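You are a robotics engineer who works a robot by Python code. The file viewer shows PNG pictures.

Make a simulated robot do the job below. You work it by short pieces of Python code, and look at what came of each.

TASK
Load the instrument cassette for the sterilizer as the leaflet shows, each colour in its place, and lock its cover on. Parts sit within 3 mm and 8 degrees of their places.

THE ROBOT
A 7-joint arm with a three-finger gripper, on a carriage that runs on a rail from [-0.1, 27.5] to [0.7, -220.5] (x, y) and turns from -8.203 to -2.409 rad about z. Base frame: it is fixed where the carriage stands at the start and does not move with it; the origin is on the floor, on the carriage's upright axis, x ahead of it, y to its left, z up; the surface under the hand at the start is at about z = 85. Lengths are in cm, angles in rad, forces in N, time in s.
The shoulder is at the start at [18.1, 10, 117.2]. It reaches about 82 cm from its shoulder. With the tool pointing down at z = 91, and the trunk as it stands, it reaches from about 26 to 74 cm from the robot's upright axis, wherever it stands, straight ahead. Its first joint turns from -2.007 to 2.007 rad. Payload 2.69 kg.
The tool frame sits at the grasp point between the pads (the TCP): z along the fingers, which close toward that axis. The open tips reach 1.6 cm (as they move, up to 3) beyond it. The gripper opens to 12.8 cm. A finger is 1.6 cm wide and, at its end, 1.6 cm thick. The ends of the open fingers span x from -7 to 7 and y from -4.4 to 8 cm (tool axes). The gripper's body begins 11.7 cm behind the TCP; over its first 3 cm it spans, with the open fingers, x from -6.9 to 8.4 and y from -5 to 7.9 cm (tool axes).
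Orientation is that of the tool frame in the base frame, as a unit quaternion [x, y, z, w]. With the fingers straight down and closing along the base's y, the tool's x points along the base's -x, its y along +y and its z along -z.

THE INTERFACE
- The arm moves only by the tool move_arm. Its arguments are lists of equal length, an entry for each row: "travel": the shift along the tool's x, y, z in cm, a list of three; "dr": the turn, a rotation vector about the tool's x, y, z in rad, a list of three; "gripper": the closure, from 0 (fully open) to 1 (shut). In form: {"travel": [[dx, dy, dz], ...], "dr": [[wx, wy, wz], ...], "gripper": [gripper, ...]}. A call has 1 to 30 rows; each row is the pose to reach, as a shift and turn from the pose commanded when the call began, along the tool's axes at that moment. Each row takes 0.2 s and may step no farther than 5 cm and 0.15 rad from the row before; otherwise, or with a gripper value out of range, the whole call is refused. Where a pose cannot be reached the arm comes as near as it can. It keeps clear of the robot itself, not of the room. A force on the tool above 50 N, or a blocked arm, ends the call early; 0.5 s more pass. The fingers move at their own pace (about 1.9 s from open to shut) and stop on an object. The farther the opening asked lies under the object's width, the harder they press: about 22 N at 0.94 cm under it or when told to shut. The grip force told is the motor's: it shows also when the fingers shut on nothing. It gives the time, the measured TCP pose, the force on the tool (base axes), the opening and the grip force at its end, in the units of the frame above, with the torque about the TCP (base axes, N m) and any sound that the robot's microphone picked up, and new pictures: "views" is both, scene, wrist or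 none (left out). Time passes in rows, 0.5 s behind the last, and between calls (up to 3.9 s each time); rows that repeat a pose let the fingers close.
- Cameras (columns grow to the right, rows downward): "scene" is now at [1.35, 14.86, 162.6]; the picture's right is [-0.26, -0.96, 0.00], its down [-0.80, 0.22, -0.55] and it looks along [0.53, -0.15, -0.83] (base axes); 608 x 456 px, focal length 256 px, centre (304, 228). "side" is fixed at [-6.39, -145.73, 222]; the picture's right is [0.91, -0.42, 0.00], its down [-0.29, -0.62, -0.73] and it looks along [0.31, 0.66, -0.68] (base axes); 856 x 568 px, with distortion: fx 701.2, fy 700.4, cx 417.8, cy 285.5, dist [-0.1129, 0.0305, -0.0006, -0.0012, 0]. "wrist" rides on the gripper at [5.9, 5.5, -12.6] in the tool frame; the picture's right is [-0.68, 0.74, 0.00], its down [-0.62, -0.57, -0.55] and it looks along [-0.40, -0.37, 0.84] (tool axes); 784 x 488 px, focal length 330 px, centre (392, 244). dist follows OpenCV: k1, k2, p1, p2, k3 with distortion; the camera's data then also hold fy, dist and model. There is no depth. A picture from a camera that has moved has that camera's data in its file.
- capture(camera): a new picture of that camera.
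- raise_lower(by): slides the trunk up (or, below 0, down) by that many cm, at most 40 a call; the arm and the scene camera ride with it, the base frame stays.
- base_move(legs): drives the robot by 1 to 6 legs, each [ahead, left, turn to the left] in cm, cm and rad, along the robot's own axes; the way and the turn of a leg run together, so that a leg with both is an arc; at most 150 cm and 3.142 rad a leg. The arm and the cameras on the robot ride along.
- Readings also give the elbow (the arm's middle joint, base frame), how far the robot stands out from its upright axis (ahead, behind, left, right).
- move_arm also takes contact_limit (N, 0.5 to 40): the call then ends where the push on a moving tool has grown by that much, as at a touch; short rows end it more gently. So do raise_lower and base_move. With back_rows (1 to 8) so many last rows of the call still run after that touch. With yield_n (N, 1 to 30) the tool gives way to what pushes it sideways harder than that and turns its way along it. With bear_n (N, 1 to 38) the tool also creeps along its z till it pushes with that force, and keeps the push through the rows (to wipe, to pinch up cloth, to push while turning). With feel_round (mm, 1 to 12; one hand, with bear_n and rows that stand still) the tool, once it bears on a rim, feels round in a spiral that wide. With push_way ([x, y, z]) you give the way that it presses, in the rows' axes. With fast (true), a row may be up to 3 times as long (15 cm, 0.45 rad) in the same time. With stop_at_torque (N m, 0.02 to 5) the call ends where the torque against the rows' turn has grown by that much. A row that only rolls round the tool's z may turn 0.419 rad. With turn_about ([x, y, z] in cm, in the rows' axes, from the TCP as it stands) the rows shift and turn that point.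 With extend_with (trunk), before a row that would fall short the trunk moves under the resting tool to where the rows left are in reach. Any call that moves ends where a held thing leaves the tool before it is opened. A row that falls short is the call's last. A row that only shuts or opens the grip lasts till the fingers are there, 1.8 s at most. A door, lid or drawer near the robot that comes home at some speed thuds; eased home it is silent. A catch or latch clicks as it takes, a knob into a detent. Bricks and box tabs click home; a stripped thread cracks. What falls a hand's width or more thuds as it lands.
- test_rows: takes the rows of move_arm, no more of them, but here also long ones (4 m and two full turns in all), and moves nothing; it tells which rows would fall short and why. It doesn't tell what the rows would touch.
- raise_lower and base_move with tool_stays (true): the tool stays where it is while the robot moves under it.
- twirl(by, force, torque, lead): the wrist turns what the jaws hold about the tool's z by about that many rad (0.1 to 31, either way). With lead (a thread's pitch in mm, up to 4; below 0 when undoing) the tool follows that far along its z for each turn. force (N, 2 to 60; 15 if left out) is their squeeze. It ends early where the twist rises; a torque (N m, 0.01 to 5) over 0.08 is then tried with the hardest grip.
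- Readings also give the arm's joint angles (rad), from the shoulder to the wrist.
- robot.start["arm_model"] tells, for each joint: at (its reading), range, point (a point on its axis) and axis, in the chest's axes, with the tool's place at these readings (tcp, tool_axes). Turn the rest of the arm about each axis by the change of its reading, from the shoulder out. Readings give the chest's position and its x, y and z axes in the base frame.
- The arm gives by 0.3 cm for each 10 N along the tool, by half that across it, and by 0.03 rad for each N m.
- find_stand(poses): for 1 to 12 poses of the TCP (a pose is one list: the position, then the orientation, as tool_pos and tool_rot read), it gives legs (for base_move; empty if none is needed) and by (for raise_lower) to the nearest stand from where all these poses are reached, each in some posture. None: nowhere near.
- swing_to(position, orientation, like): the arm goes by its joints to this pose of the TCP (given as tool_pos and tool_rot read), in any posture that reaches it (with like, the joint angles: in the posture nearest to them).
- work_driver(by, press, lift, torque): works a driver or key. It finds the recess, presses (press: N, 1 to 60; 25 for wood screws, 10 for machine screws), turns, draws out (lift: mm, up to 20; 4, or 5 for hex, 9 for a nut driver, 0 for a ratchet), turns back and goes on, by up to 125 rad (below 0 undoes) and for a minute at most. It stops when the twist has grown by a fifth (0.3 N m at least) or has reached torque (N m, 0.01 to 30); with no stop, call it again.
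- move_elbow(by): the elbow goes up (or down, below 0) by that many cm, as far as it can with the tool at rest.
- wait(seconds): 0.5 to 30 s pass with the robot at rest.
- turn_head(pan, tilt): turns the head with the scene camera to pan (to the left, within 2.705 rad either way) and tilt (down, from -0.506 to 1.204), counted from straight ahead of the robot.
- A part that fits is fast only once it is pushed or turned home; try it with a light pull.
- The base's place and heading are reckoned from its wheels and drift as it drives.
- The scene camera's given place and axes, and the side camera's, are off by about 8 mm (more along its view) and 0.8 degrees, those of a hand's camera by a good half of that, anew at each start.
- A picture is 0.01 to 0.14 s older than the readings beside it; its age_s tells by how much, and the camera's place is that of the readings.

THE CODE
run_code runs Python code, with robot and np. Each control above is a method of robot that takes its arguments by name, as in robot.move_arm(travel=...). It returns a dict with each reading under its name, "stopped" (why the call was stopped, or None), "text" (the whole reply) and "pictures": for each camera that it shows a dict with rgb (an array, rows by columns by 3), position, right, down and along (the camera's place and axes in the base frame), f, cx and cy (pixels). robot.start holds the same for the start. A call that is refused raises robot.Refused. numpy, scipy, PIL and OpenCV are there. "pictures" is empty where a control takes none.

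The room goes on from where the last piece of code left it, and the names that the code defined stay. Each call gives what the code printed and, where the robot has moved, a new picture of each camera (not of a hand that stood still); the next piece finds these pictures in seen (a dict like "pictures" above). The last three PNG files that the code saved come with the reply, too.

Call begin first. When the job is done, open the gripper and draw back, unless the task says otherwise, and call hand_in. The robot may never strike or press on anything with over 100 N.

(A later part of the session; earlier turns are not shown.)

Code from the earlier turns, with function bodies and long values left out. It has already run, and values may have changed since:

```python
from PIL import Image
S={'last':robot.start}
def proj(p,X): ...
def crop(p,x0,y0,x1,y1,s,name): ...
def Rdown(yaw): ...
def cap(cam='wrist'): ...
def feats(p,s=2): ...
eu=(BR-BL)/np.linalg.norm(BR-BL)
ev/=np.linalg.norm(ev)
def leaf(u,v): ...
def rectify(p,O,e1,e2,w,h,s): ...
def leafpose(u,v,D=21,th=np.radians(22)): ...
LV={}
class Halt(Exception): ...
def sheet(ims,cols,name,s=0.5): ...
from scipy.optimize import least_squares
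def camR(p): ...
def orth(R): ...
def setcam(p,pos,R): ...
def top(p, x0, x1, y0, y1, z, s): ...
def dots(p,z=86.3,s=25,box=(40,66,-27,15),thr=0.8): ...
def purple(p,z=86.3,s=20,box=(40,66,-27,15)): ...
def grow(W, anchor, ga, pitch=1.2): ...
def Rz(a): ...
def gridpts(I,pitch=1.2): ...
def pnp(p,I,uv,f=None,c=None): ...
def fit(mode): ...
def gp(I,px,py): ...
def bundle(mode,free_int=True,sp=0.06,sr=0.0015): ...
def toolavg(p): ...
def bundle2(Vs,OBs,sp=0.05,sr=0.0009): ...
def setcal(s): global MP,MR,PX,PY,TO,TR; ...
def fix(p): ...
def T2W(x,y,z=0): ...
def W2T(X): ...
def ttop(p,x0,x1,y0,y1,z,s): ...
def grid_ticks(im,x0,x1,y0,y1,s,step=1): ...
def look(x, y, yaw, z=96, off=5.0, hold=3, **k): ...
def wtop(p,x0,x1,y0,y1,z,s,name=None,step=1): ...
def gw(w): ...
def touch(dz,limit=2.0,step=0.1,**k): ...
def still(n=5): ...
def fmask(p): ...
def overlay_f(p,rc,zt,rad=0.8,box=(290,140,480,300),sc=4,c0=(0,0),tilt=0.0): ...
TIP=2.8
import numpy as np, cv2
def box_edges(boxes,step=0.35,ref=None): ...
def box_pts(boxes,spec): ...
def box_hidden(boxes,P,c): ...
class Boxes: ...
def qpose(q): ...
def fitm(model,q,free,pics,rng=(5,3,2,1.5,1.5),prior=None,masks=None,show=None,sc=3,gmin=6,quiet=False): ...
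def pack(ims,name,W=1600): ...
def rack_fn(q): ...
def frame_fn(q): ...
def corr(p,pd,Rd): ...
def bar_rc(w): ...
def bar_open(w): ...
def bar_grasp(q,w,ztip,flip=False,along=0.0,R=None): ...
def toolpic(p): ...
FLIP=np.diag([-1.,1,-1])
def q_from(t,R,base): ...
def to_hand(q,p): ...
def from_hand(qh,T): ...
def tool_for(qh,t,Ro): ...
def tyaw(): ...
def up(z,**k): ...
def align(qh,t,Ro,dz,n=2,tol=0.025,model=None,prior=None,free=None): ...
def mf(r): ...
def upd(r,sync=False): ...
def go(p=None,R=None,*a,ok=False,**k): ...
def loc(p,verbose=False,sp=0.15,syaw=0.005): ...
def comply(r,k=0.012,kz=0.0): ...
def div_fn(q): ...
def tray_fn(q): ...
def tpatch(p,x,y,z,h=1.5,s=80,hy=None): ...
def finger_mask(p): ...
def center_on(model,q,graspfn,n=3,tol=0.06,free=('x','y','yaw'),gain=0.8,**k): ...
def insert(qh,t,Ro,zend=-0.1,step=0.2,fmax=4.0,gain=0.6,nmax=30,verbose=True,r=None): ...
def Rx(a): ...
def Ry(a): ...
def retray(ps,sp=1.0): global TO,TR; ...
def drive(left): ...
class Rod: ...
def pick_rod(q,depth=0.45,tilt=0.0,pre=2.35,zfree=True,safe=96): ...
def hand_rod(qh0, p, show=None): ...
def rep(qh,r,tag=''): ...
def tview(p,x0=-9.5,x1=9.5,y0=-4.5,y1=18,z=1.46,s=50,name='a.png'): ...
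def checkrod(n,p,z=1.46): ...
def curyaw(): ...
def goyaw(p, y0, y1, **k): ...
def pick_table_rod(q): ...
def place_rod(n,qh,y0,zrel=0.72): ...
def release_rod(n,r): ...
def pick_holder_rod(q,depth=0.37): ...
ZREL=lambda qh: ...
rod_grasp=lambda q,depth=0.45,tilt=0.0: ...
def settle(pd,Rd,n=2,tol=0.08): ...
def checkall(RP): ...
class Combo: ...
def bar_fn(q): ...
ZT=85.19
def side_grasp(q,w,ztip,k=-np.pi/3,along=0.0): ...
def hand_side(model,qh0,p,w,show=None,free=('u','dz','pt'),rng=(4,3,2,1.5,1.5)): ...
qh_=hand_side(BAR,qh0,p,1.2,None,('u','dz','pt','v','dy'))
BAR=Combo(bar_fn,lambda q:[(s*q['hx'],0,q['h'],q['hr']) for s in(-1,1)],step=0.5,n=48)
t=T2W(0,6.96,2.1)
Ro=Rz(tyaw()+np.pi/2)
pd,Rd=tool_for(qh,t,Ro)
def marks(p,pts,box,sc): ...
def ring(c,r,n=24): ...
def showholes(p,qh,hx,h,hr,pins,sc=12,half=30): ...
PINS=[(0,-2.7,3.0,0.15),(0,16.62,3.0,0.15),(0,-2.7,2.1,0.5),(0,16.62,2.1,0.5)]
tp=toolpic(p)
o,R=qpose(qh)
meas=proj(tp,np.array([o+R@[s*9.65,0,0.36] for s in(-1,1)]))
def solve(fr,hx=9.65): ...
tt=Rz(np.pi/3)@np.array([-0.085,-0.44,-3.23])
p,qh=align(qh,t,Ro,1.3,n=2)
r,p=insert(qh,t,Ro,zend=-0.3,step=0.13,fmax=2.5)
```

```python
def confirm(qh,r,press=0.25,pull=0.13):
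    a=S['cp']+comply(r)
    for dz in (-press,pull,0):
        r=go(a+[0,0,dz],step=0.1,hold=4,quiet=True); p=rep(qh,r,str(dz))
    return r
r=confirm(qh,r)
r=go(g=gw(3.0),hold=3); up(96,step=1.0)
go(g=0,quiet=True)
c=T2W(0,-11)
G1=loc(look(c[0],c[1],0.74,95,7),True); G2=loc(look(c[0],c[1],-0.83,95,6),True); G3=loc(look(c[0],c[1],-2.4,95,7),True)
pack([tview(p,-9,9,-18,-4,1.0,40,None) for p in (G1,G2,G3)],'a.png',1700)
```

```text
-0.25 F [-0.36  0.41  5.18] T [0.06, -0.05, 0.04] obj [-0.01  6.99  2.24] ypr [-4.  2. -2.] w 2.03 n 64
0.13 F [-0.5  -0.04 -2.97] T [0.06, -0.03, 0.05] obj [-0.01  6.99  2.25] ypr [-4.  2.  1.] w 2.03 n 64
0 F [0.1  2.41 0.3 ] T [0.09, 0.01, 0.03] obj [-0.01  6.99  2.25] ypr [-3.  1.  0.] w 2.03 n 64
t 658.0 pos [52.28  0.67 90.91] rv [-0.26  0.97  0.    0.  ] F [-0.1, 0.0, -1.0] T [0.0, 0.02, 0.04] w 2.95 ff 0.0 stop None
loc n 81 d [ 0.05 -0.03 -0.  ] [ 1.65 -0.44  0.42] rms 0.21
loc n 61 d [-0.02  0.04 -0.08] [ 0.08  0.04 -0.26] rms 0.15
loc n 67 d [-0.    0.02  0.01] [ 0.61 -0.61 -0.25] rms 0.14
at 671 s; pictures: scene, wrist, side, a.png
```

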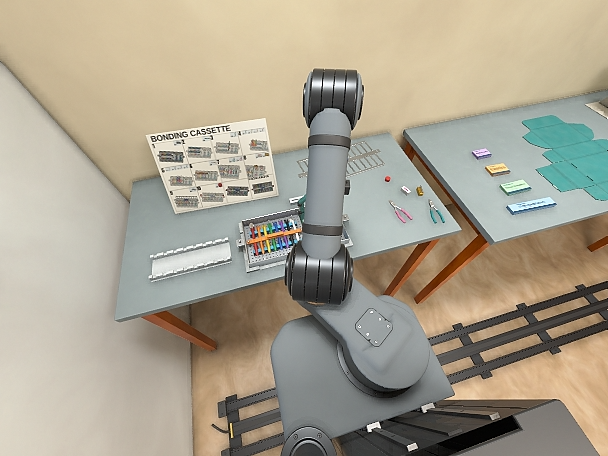

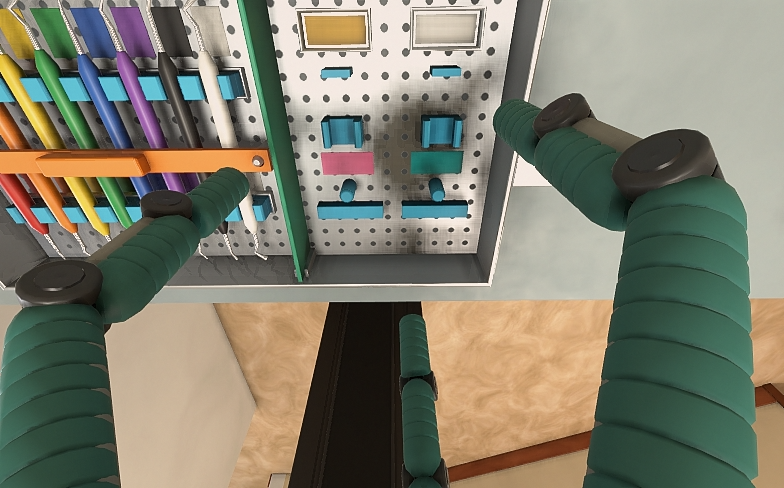

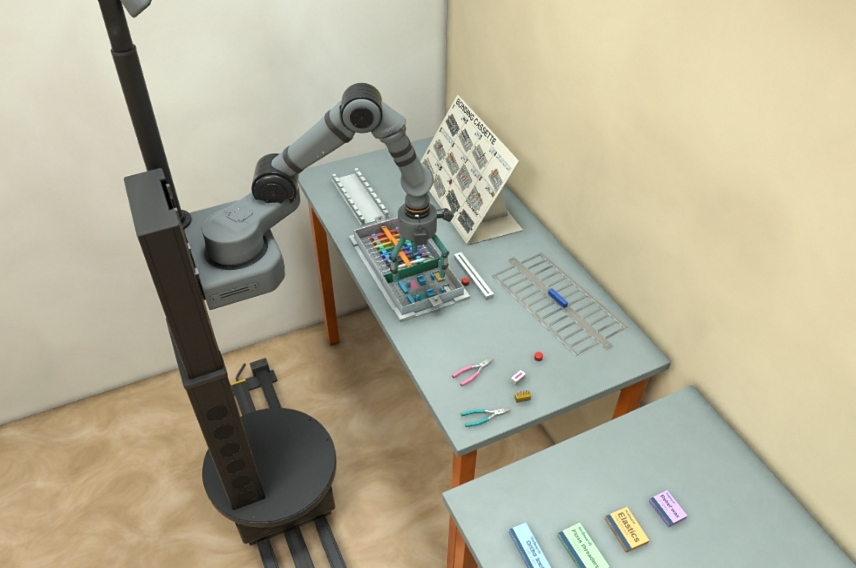

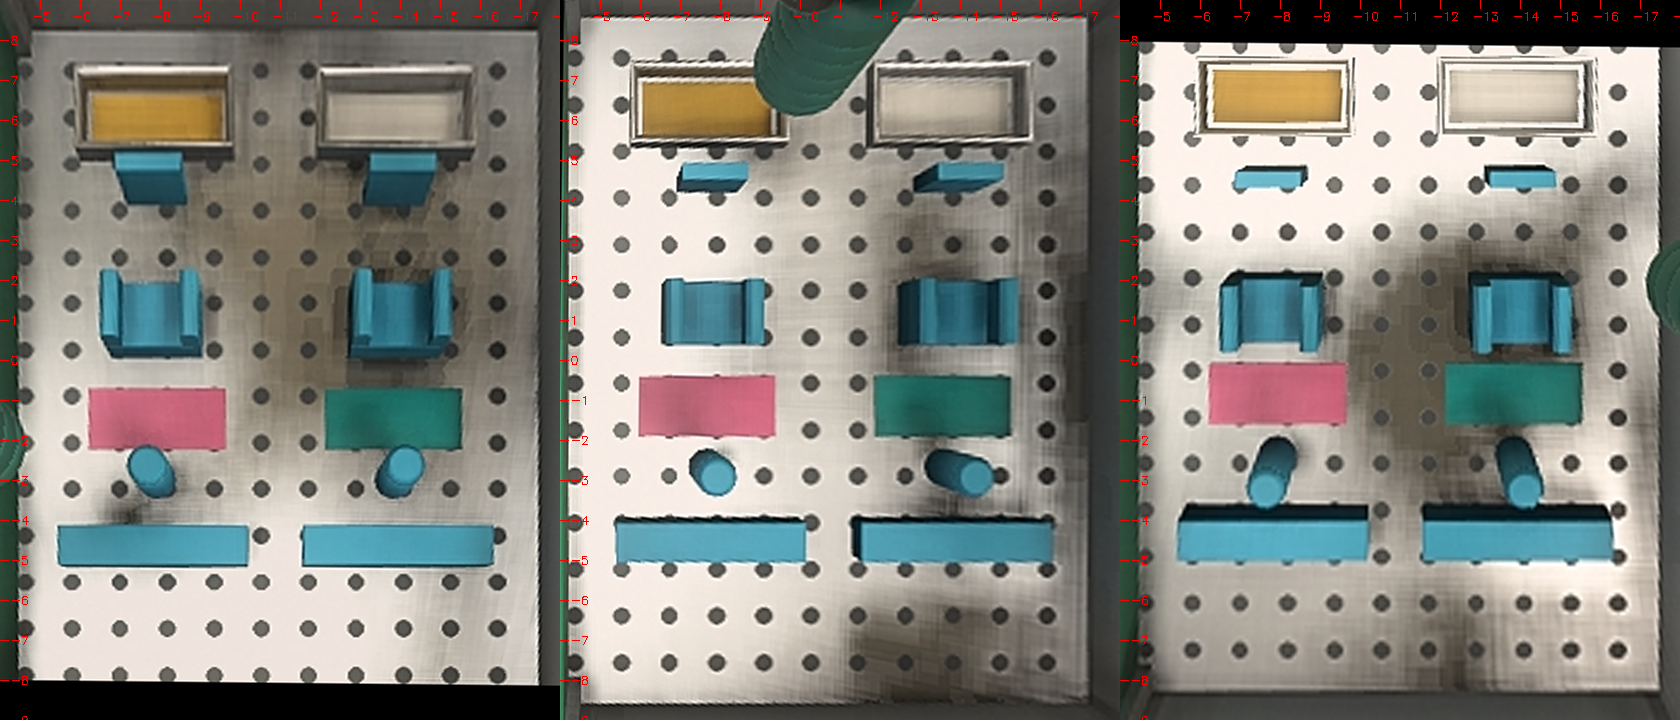

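```python
def cr_fn(q):
    B=[([q['r0'],-q['rw'],0],[q['r1'],q['rw'],q['rh']]),([q['u0'],-q['ui'],0],[q['u1'],q['ui'],q['uf']]),([q['u0'],q['ui'],0],[q['u1'],q['uo'],q['uh']]),([q['u0'],-q['uo'],0],[q['u1'],-q['ui'],q['uh']]),([q['s0'],-q['sw'],0],[q['s1'],q['sw'],q['sh']])]
    return B
CR=Combo(cr_fn,lambda q:[(q['px'],0,q['ph'],q['pr'])],step=0.15)
cq=dict(r0=-5.05,r1=-4.05,rw=2.38,rh=0.8,u0=0.4,u1=2.0,ui=0.8,uo=1.2,uf=0.8,uh=1.8,s0=4.42,s1=4.82,sw=0.8,sh=1.8,px=-2.8,ph=2.0,pr=0.47)
for y in (-7.8,-13.9):
    c=T2W(0,y); f=fitm(CR,dict(cq,x=c[0],y=c[1],z=c[2],yaw=tyaw()),['y']+list(cq),[G1,G2,G3],rng=(3,2,1.5,1.5),prior={k:0.3 for k in cq}); print(W2T(qpose(f)[0]))
BF=Boxes(frame_fn,0.15)
for y in (-7.8,-13.9):
    c=T2W(6.55,y); print(c)
up(97); go([52,-15,97],Rdown(-1.0),quiet=True)
drive(-23)
c=T2W(0,-11); ps=[look(c[0],c[1],-0.83,96,6),look(c[0],c[1],0.0,96,7),look(c[0],c[1],0.74,96,7)]; retray(ps)
go(g=gw(3),quiet=True)
PL=[look(52,-50,0.74,92.5,4),look(52,-50,-0.83,92.5,3),look(48.5,-62.5,-0.83,92.5,3),look(48.5,-62.5,0.74,92.5,4)]
pack([wtop(p,45,60,-54,-46,85.65,50) for p in PL[:2]]+[wtop(p,41,56,-66.5,-58.5,85.65,50) for p in PL[2:]],'a.png',1600)
```

```text
{'y': -14.17, 'r0': -5.09, 'r1': -4.09, 'rw': 2.4, 'rh': 0.86, 'u0': 0.39, 'u1': 1.99, 'ui': 0.76, 'uo': 1.2, 'uf': 0.88, 'uh': 1.57, 's0': 4.4, 's1': 4.79, 'sw': 0.79, 'sh': 1.66, 'px': -2.81, 'ph': 2.02, 'pr': 0.44} n [363, 342, 355] med 0.14
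[ 0.   -7.79  0.  ]
{'y': -20.35, 'r0': -5.09, 'r1': -4.09, 'rw': 2.4, 'rh': 0.88, 'u0': 0.39, 'u1': 1.99, 'ui': 0.76, 'uo': 1.19, 'uf': 0.86, 'uh': 1.56, 's0': 4.39, 's1': 4.79, 'sw': 0.79, 'sh': 1.67, 'px': -2.82, 'ph': 1.98, 'pr': 0.4} n [353, 373, 345] med 0.14
[ -0.   -13.97   0.  ]
[ 59.25 -14.16  85.43]
[ 59.27 -20.26  85.43]
t 676.3 pos [ 52.   -38.42  96.94] rv [ 0.48  0.88 -0.    0.  ] F [-0.1, 0.7, -0.8] T [0.01, -0.03, 0.04] w 12.82 ff 0.1 stop None
[-0.07, -35.41, -0.009]
tray [[52.67, -6.34, 85.41], [52.7, -6.42, 85.46], [52.67, -6.48, 85.43]] [ 0.  0. -0.]
tray [[52.67, -6.34, 85.41], [52.69, -6.42, 85.46], [52.67, -6.48, 85.43]] [ 0.  0. -0.]
TO [52.68 -6.41 85.43] yaw 0.003639356931526878
at 696 s; pictures: scene, wrist, side, a.png
```

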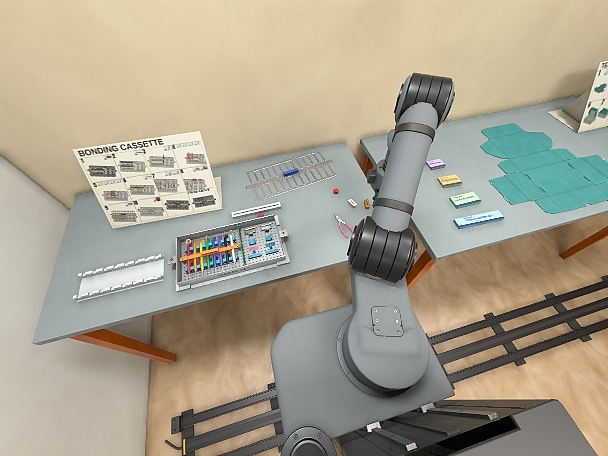

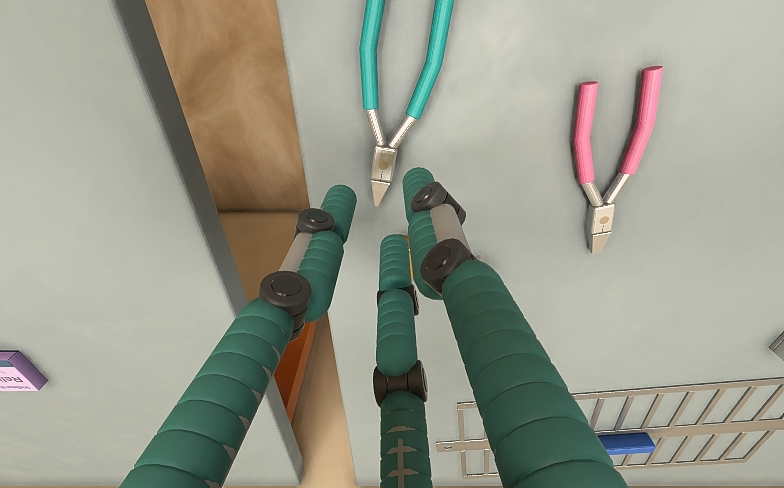

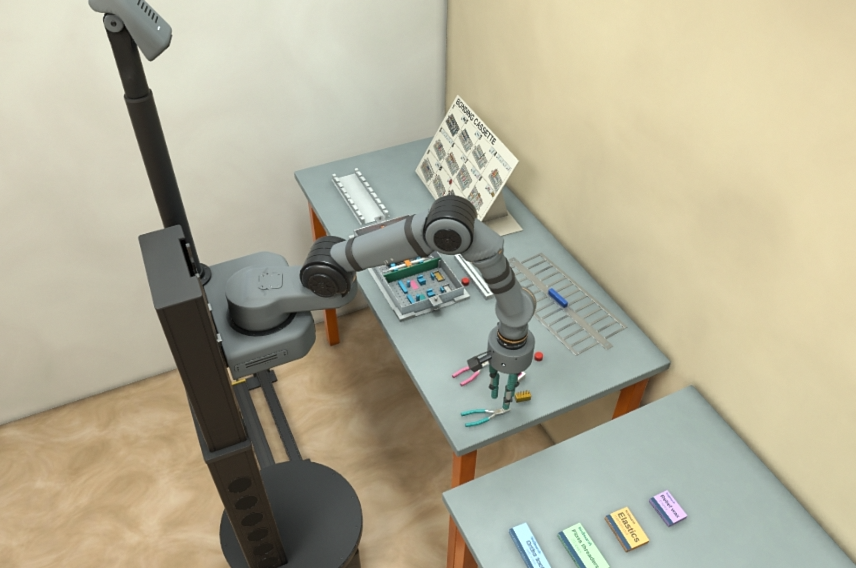

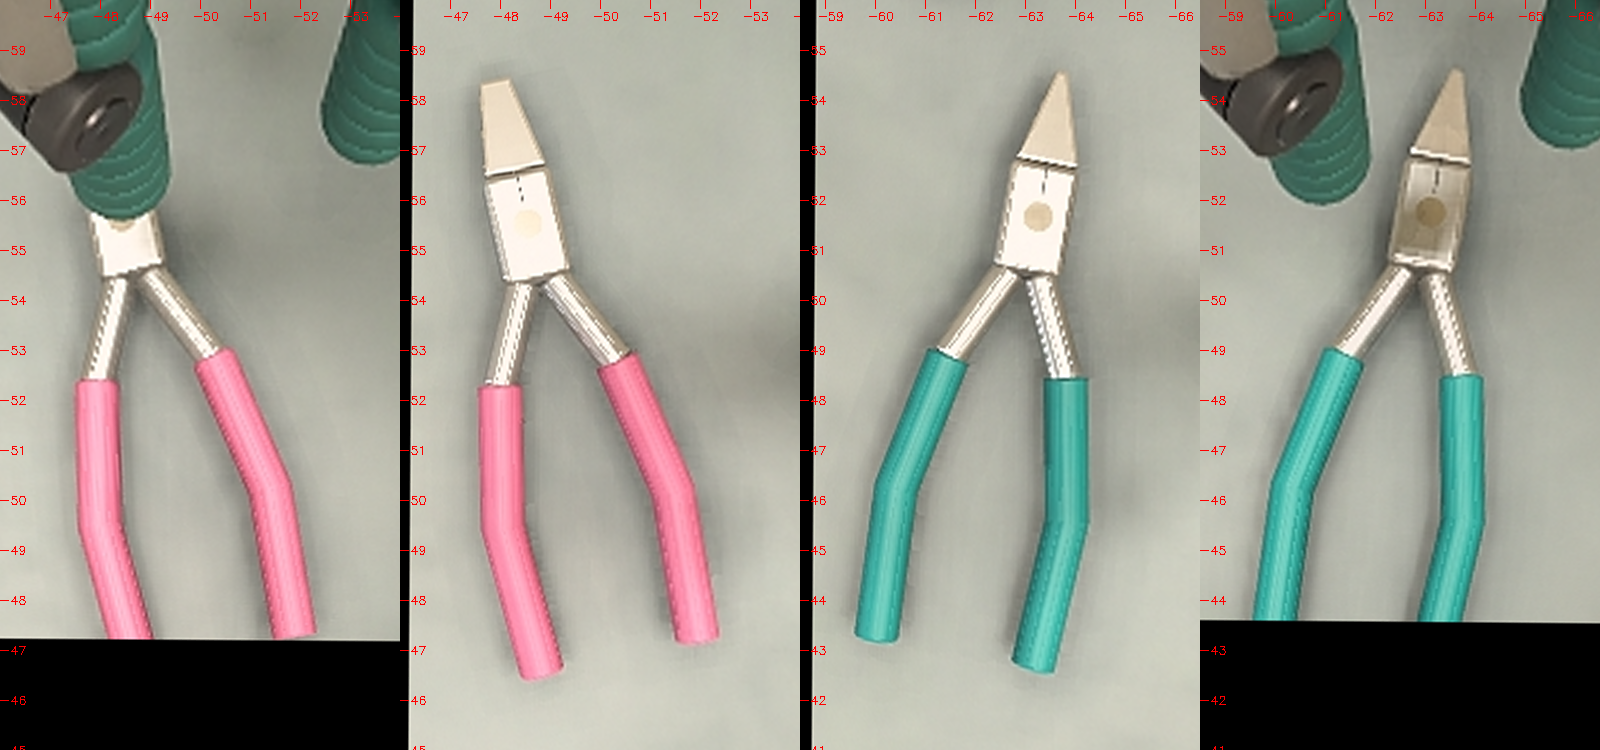

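```python
class Pliers:
    def pts(s,q,c,vis=False):
        P=[];Tn=[]; r=q['r']; z=q['zc']
        for sg in(-1,1):
            N=[(-1.2,.27*sg),(q['s1'],q['y1']*sg),(q['s2'],q['y2']*sg),(q['s3'],q['y3']*sg)]
            for k in range(3):
                a=np.array([*N[k],z]); b=np.array([*N[k+1],z]); d=(b-a)/np.linalg.norm(b-a); rr=r if k else q['rs']
                for f in (np.linspace(.08,.92,12) if k else np.linspace(.35,.8,5)):
                    m=a+f*(b-a); v=c-m; v-=d*(v@d); v/=np.linalg.norm(v); n=np.cross(d,v)
                    for t in(-1,1): P.append(m+t*n*rr); Tn.append(d)
                if k:
                    m=a if k==1 else b; v=c-m; v-=d*(v@d); v/=np.linalg.norm(v); n=np.cross(d,v); out=-d if k==1 else d
                    for ph in np.linspace(-.9,.9,9):
                        P.append(m+r*(v*np.cos(ph)+n*np.sin(ph))); Tn.append(-v*np.sin(ph)+n*np.cos(ph))
        for a in np.arange(16)*np.pi/8: P.append([q['pr']*np.cos(a),q['pr']*np.sin(a),q['zt']]); Tn.append([-np.sin(a),np.cos(a),0])
        for x in np.linspace(-.9,.9,8):
            for sg in(-1,1):
                P.append([x,sg*q['hw'],q['zt']-.1 if c[1]*sg<q['hw'] else .1]); Tn.append([1,0,0])
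        P=np.array(P,float);Tn=np.array(Tn,float)
        return (P,Tn,np.ones(len(P),bool)) if vis else (P,Tn)
PM=Pliers(); PQ=dict(r=.43,rs=.27,zc=.43,s1=-3.0,y1=1.2,s2=-5.85,y2=1.72,s3=-8.95,y3=1.6,pr=.28,zt=.85,hw=.66)
fr=['r','rs','s1','y1','s2','y2','s3','y3','pr','hw']
pk=fitm(PM,dict(PQ,x=55.55,y=-48.58,z=ZT,yaw=0.215),['x','y','yaw'],PL[:2]); pk=fitm(PM,pk,['x','y','yaw']+fr,PL[:2],rng=(3,2,1.5),show='a.png')
tl=fitm(PM,dict(PQ,x=51.68,y=-63.2,z=ZT,yaw=-0.18),['x','y','yaw'],PL[2:]); tl=fitm(PM,tl,['x','y','yaw']+fr,PL[2:],rng=(3,2,1.5))
def otop(p,q,x0,x1,y0,y1,z,s):
    t,R=qpose(q); return grid_ticks(rectify(p,t+R@[x1,y1,z],-R[:,1],-R[:,0],y1-y0,x1-x0,s),x0,x1,y0,y1,s)
pack([otop(PL[1],pk,-2,3.5,-1.5,1.5,.7,100),otop(PL[2],tl,-2,3.5,-1.5,1.5,.7,100),otop(PL[3],tl,-2,3.5,-1.5,1.5,.7,100),rectify(LV['d'],leaf(33.8,16.7),eu,ev,4.0,3.4,200),rectify(LV['e'],leaf(36.6,23.0),eu,ev,3.4,4.3,200)],'b.png',1700)
```

```text
{'x': 55.5, 'y': -48.48, 'yaw': 0.2159} n [138, 167] med 0.49
{'x': 55.54, 'y': -48.46, 'yaw': 0.2171, 'r': 0.4, 'rs': 0.12, 's1': -3.04, 'y1': 1.19, 's2': -5.81, 'y2': 1.75, 's3': -8.86, 'y3': 1.59, 'pr': 0.29, 'hw': 0.59} n [141, 179] med 0.27
{'x': 51.62, 'y': -63.09, 'yaw': -0.1729} n [155, 150] med 0.54
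{'x': 51.61, 'y': -63.16, 'yaw': -0.1811, 'r': 0.44, 'rs': 0.18, 's1': -3.0, 'y1': 1.18, 's2': -5.76, 'y2': 1.74, 's3': -8.77, 'y3': 1.6, 'pr': 0.28, 'hw': 0.58} n [184, 148] med 0.25
at 696 s; pictures: a.png, b.png
```

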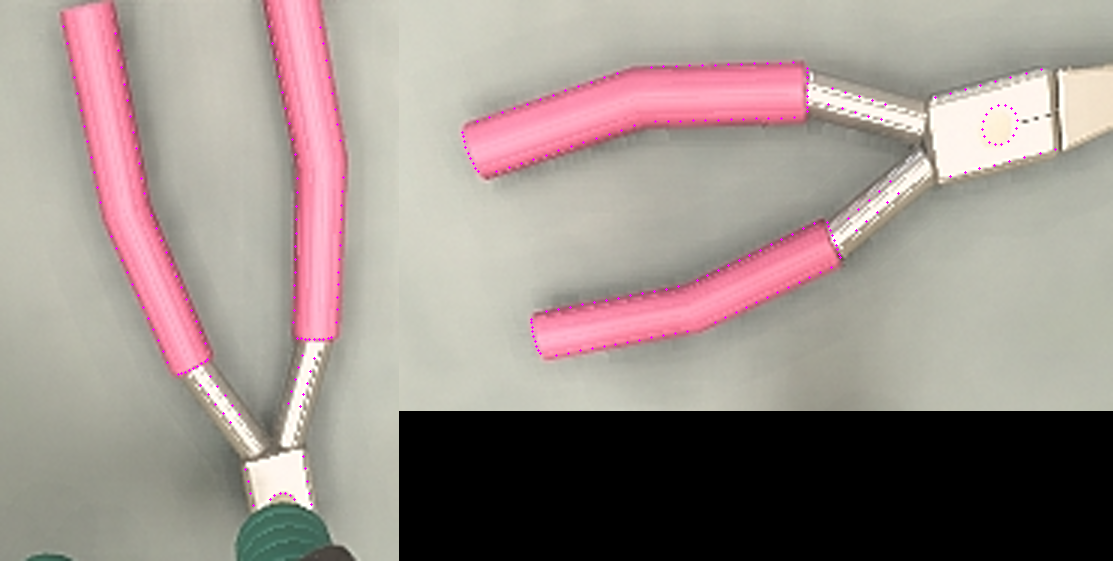

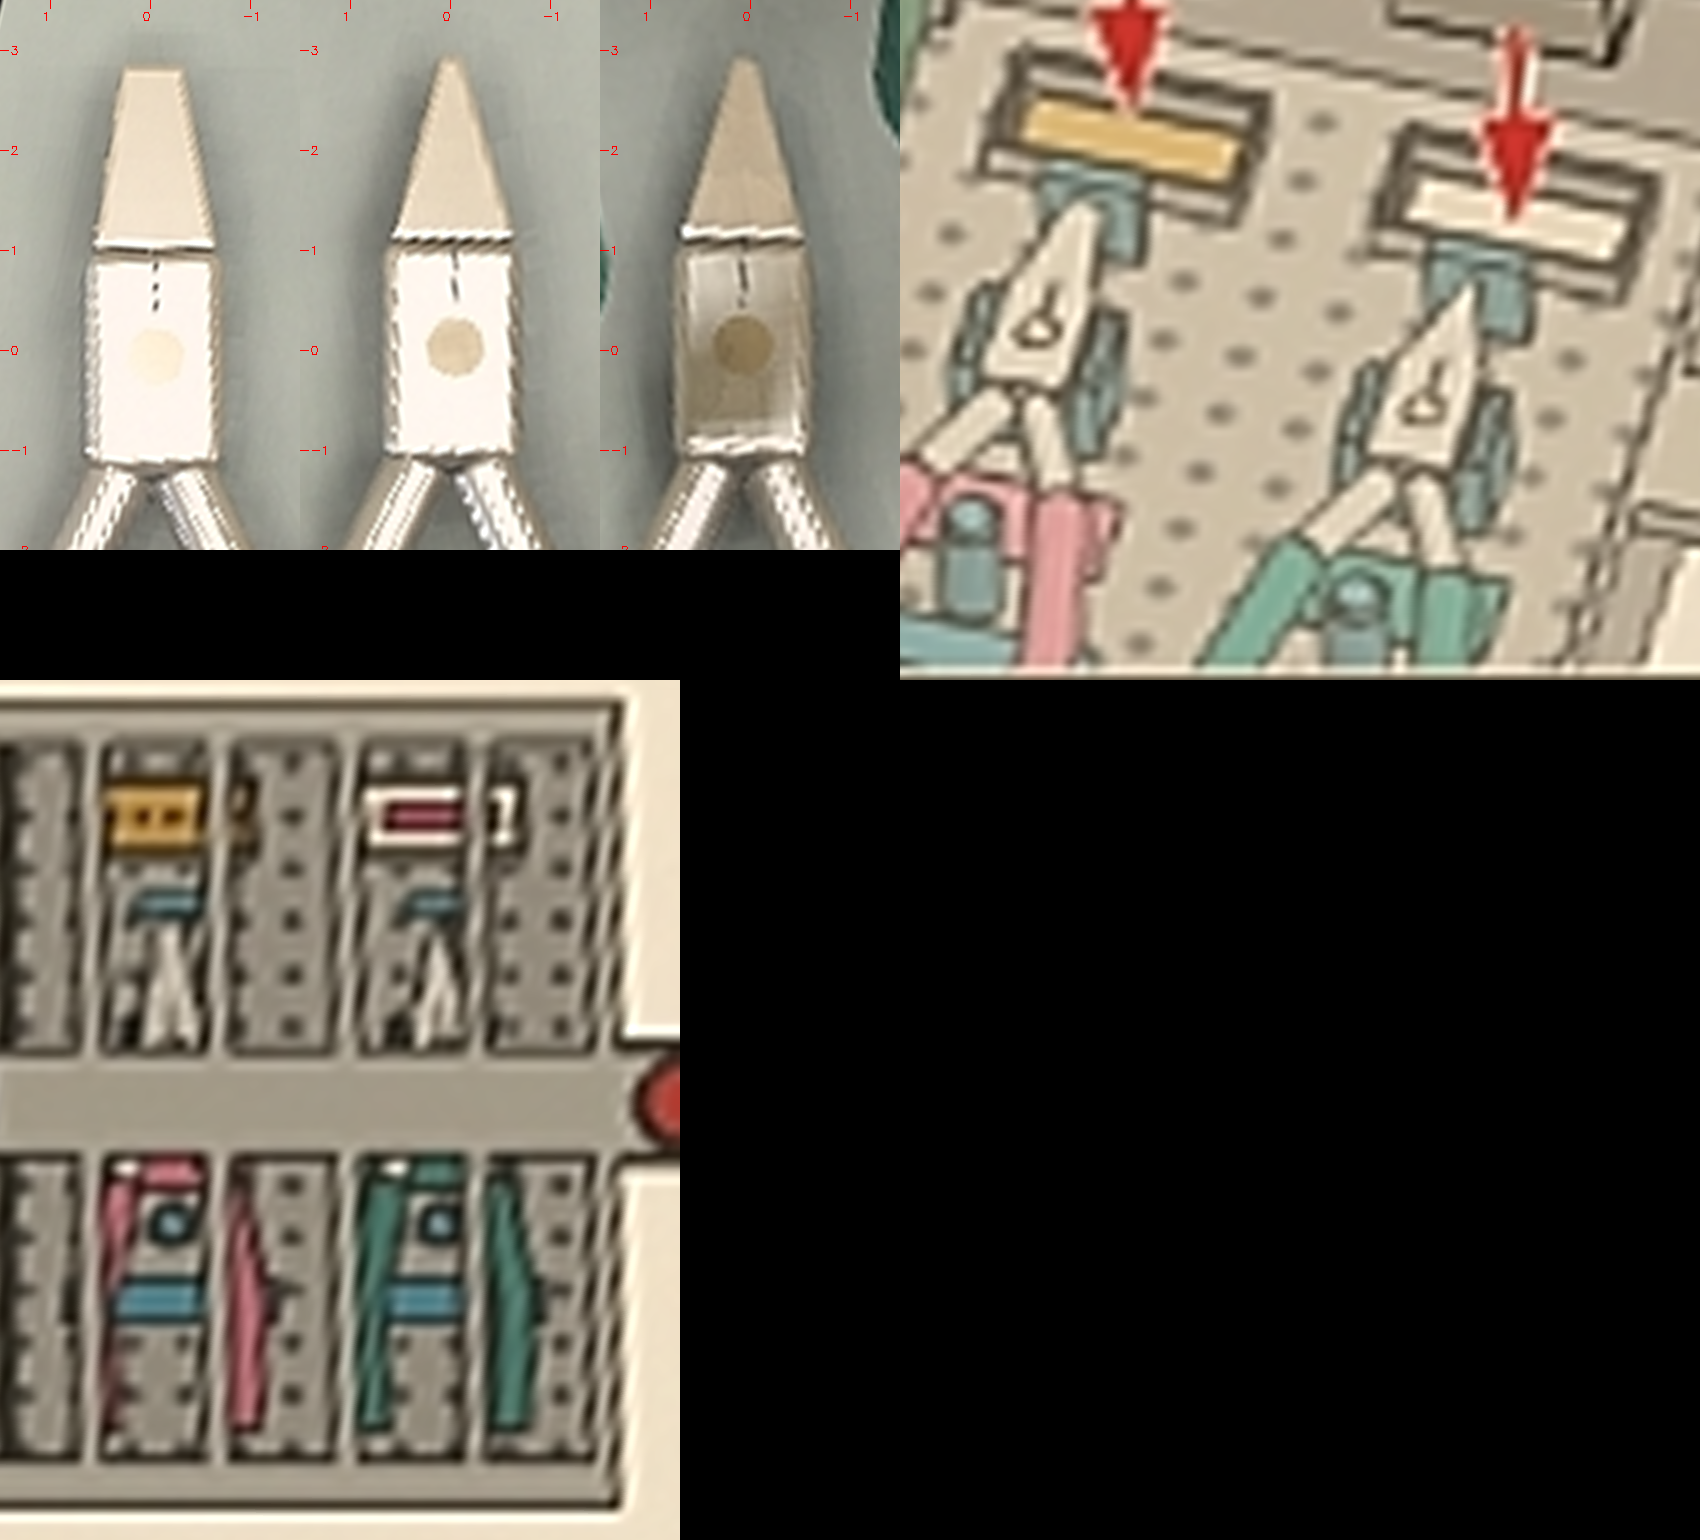

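```python
PQ=dict(r=.42,rs=.26,zc=.42,s1=-3.0,y1=1.19,s2=-5.8,y2=1.75,s3=-8.8,y3=1.6,pr=.28,zt=.8,hw=.64)
def pl_grasp(q,side,ztip):
    t,R=qpose(q); c=t+R@[-7.15,1.683*side,0]
    return side_grasp(dict(x=c[0],y=c[1],yaw=q['yaw']+0.05*side+(np.pi if side<0 else 0)),0.82,ztip)
def pick_pliers(q,side):
    pg,Rg=pl_grasp(q,side,ZT)
    go(pg+[0,0,2.2],Rg,g=gw(2.5),hold=3,quiet=True)
    p,q=center_on(PM,q,lambda q:pl_grasp(q,side,ZT+1.3),n=2)
    go(S['cp']+[0,0,-0.9],step=0.3,contact_limit=3,quiet=True)
    p,q=center_on(PM,q,lambda q:pl_grasp(q,side,ZT+0.4),n=2)
    r=touch(0.8,2.5,0.07); p=fix(cap()); print('tips at',p['T'][0][2]-TIP); assert r['stopped'] and p['T'][0][2]-TIP<ZT+0.15
    go(S['cp']+[0,0,0.08],hold=2,quiet=True); p=fix(cap())
    q=fitm(PM,dict(q,z=p['T'][0][2]-TIP-0.05),['x','y','yaw'],[p],rng=(3,2,1.5,1.5),quiet=True); qh0=to_hand(q,p); print(qpose(qh0)[0],qh0['yaw'])
    go(g=gw(1.95),hold=1,quiet=True); r=go(g=gw(0.5),hold=4)
    p=fix(cap()); qh1=fitm(PM,qh0,['x','y','yaw'],[toolpic(p)])
    go(S['cp']+[0,0,1.5],step=0.25,hold=2)
    p=fix(cap()); return fitm(PM,qh1,['x','y','z','yaw','pitch','roll'],[toolpic(p)],show='a.png',sc=4,prior=dict(z=0.05,pitch=0.03,roll=0.03))
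pk=fitm(PM,dict(pk,**PQ),['x','y','yaw'],PL[:2]); tl=fitm(PM,dict(tl,**PQ),['x','y','yaw'],PL[2:])
up(94); pg,Rg=pl_grasp(pk,-1,ZT)
goyaw(np.r_[pg[:2],94],0.74,pk['yaw']-0.05+2*np.pi/3); print(S['last']['joint angles'])
qh=pick_pliers(pk,-1)
```

```text
{'x': 55.5, 'y': -48.51, 'yaw': 0.2124} n [141, 171] med 0.33
{'x': 51.63, 'y': -63.12, 'yaw': -0.1778} n [181, 149] med 0.52
[0.368, -0.012, 0.723, 2.204, -0.07, 0.248, -2.679]
centre err [ 0.07  0.16 -0.86] mrad [ 2.47  0.37 -3.32]
centre err [-0.04  0.04 -0.18] mrad [  3.11   0.67 -10.59]
centre err [-0.04  0.03  0.02] mrad [1.84 2.04 3.97]
centre err [-0.02  0.05 -0.  ] mrad [1.72 1.5  2.77]
STOP: stopped in row 10: the force on the tool changed by as much as was asked; the commanded pose now lies on the row's line, as far along as the tool got
t 707.3 pos [ 48.9  -51.9   87.91] rv [ 0.9  -0.43  0.    0.  ] F [-0.9, 0.5, 0.1] T [0.04, 0.02, 0.01] w 2.53 ff 0.1 stop stopped in row 10: the force on the tool changed by as much as was asked; the commanded pose now lies on the row's line, as far along as the tool got
tips at 85.17608922732349
[-1.46 -7.29 -2.85] -2.0423309795824274
t 710.3 pos [ 48.94 -51.84  88.03] rv [ 0.9  -0.43  0.    0.  ] F [0.3, -0.1, -0.2] T [0.01, -0.02, 0.05] w 1.65 ff 21.9 stop None
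{'x': -1.4, 'y': -7.39, 'yaw': -2.0397} n [36] med 0.26
t 712.0 pos [ 49.01 -51.92  89.53] rv [ 0.9  -0.43  0.    0.  ] F [0.4, 0.1, -0.2] T [-0.01, 0.02, -0.03] w 1.65 ff 22.1 stop None
{'x': -1.69, 'y': -6.74, 'z': -2.16, 'yaw': -2.0565, 'pitch': -0.0195, 'roll': -0.1083} n [34] med 0.13
at 712 s; pictures: scene, wrist, side, a.png
```

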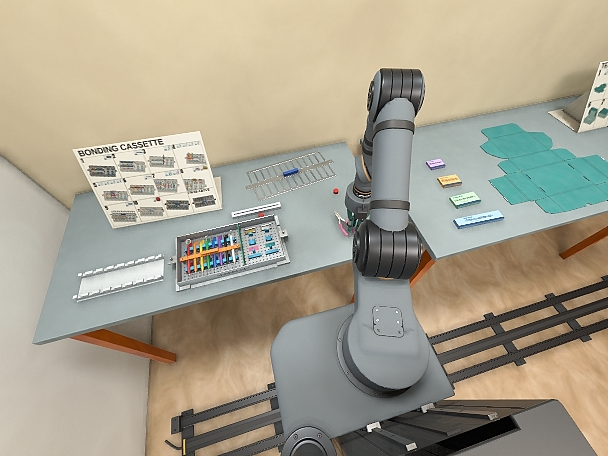

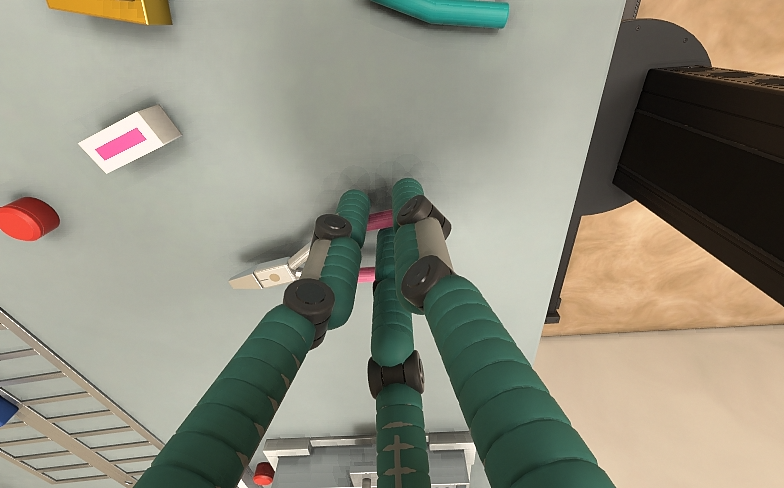

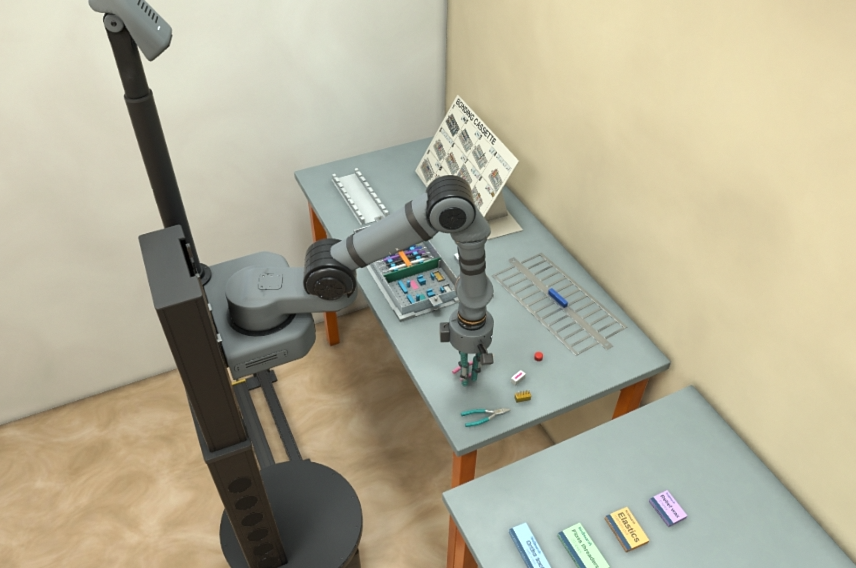

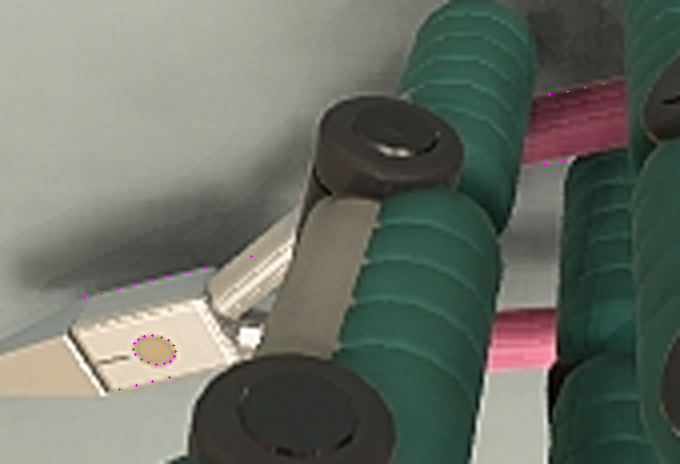

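```python
p=fix(cap()); tp=toolpic(p)
def plpts(q,c,tip=(2.86,0.3)):
    t,R=qpose(q); P=PM.pts(q,(c-t)@R)[0]
    J=[[x,sg*(0.62+(tip[1]-0.62)*(x-1.1)/(tip[0]-1.1)),0.75-0.15*(x-1.1)/1.76] for x in np.linspace(1.1,tip[0],8) for sg in(-1,1)]
    return np.vstack([P,J])@R.T+t
qa=dict(qh,x=-1.40,y=-7.39,z=-2.85,yaw=-2.0397,pitch=0,roll=0)
Image.fromarray(marks(tp,[(plpts(qa,tp['position']),(255,0,255))],(215,180,445,310),7)).save('a.png')
crop(cap('side'),430,340,520,410,10,'b.png');
```

```text
at 712 s; pictures: a.png, b.png
```

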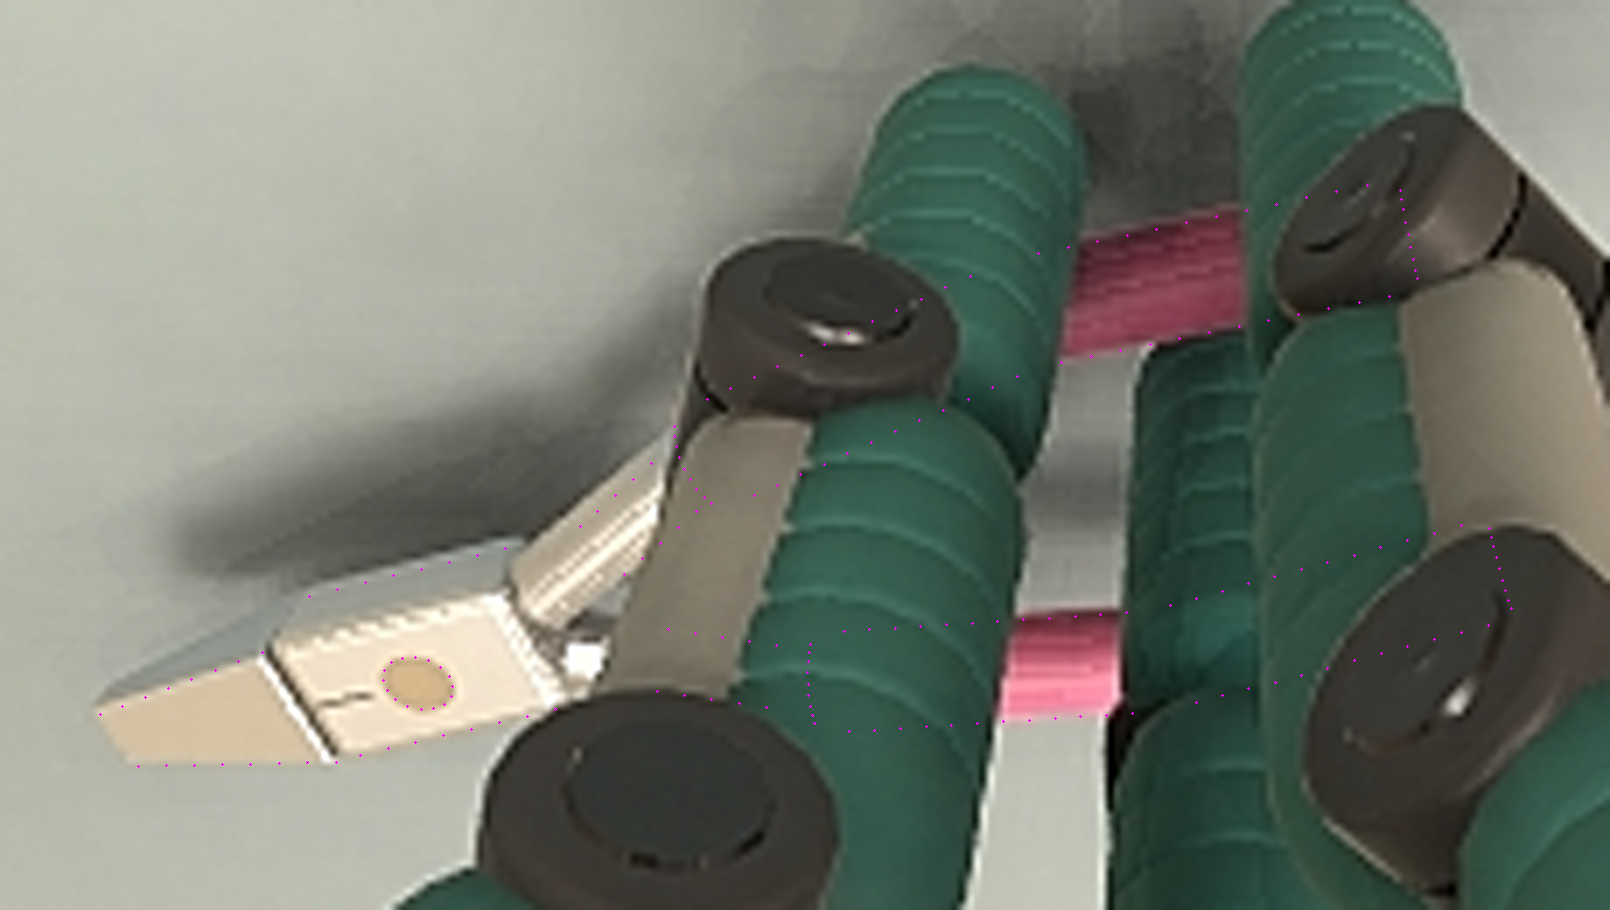

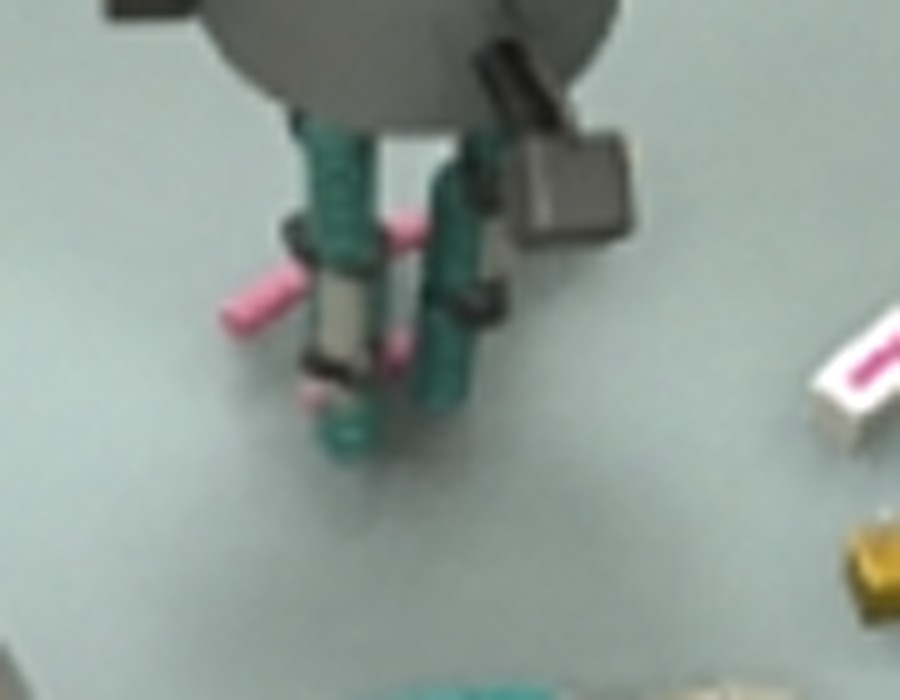

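```python
def place_pliers(qh,y,tip):
    up(95,step=1.0)
    t=T2W(1.21,y,0.87); Ro=Rz(tyaw()); pd,Rd=tool_for(qh,t,Ro)
    go(np.r_[pd[:2],95],Rd,step=2.0,ang=0.08,quiet=True)
    go(pd+[0,0,3.6],step=1.0,hold=2,quiet=True)
    p,qh=align(qh,t,Ro,3.4,n=1)
    go(S['cp']+[0,0,-1.7],step=0.3,contact_limit=3,hold=2,quiet=True)
    p,qh=align(qh,t,Ro,1.5,n=1)
    Image.fromarray(marks(toolpic(p),[(plpts(qh,FLIP@MP,tip),(255,0,255))],(190,130,600,340),3.8)).save('b.png')
    return t,Ro
qh=qa; t,Ro=place_pliers(qh,-7.8,(2.86,0.3))
```

```text
align err [ 0.05  0.12 -0.26] mrad [ 0.23 -1.16  1.27] dots 49
align err [ 0.04  0.02 -0.04] mrad [ 0.7  -0.87  1.1 ] dots 49
align err [ 0.03 -0.12 -0.2 ] mrad [ 0.46 -1.14  0.91] dots 51
align err [ 0.06 -0.01  0.02] mrad [ 0.82 -1.97  0.87] dots 49
at 722 s; pictures: scene, wrist, side, b.png
```

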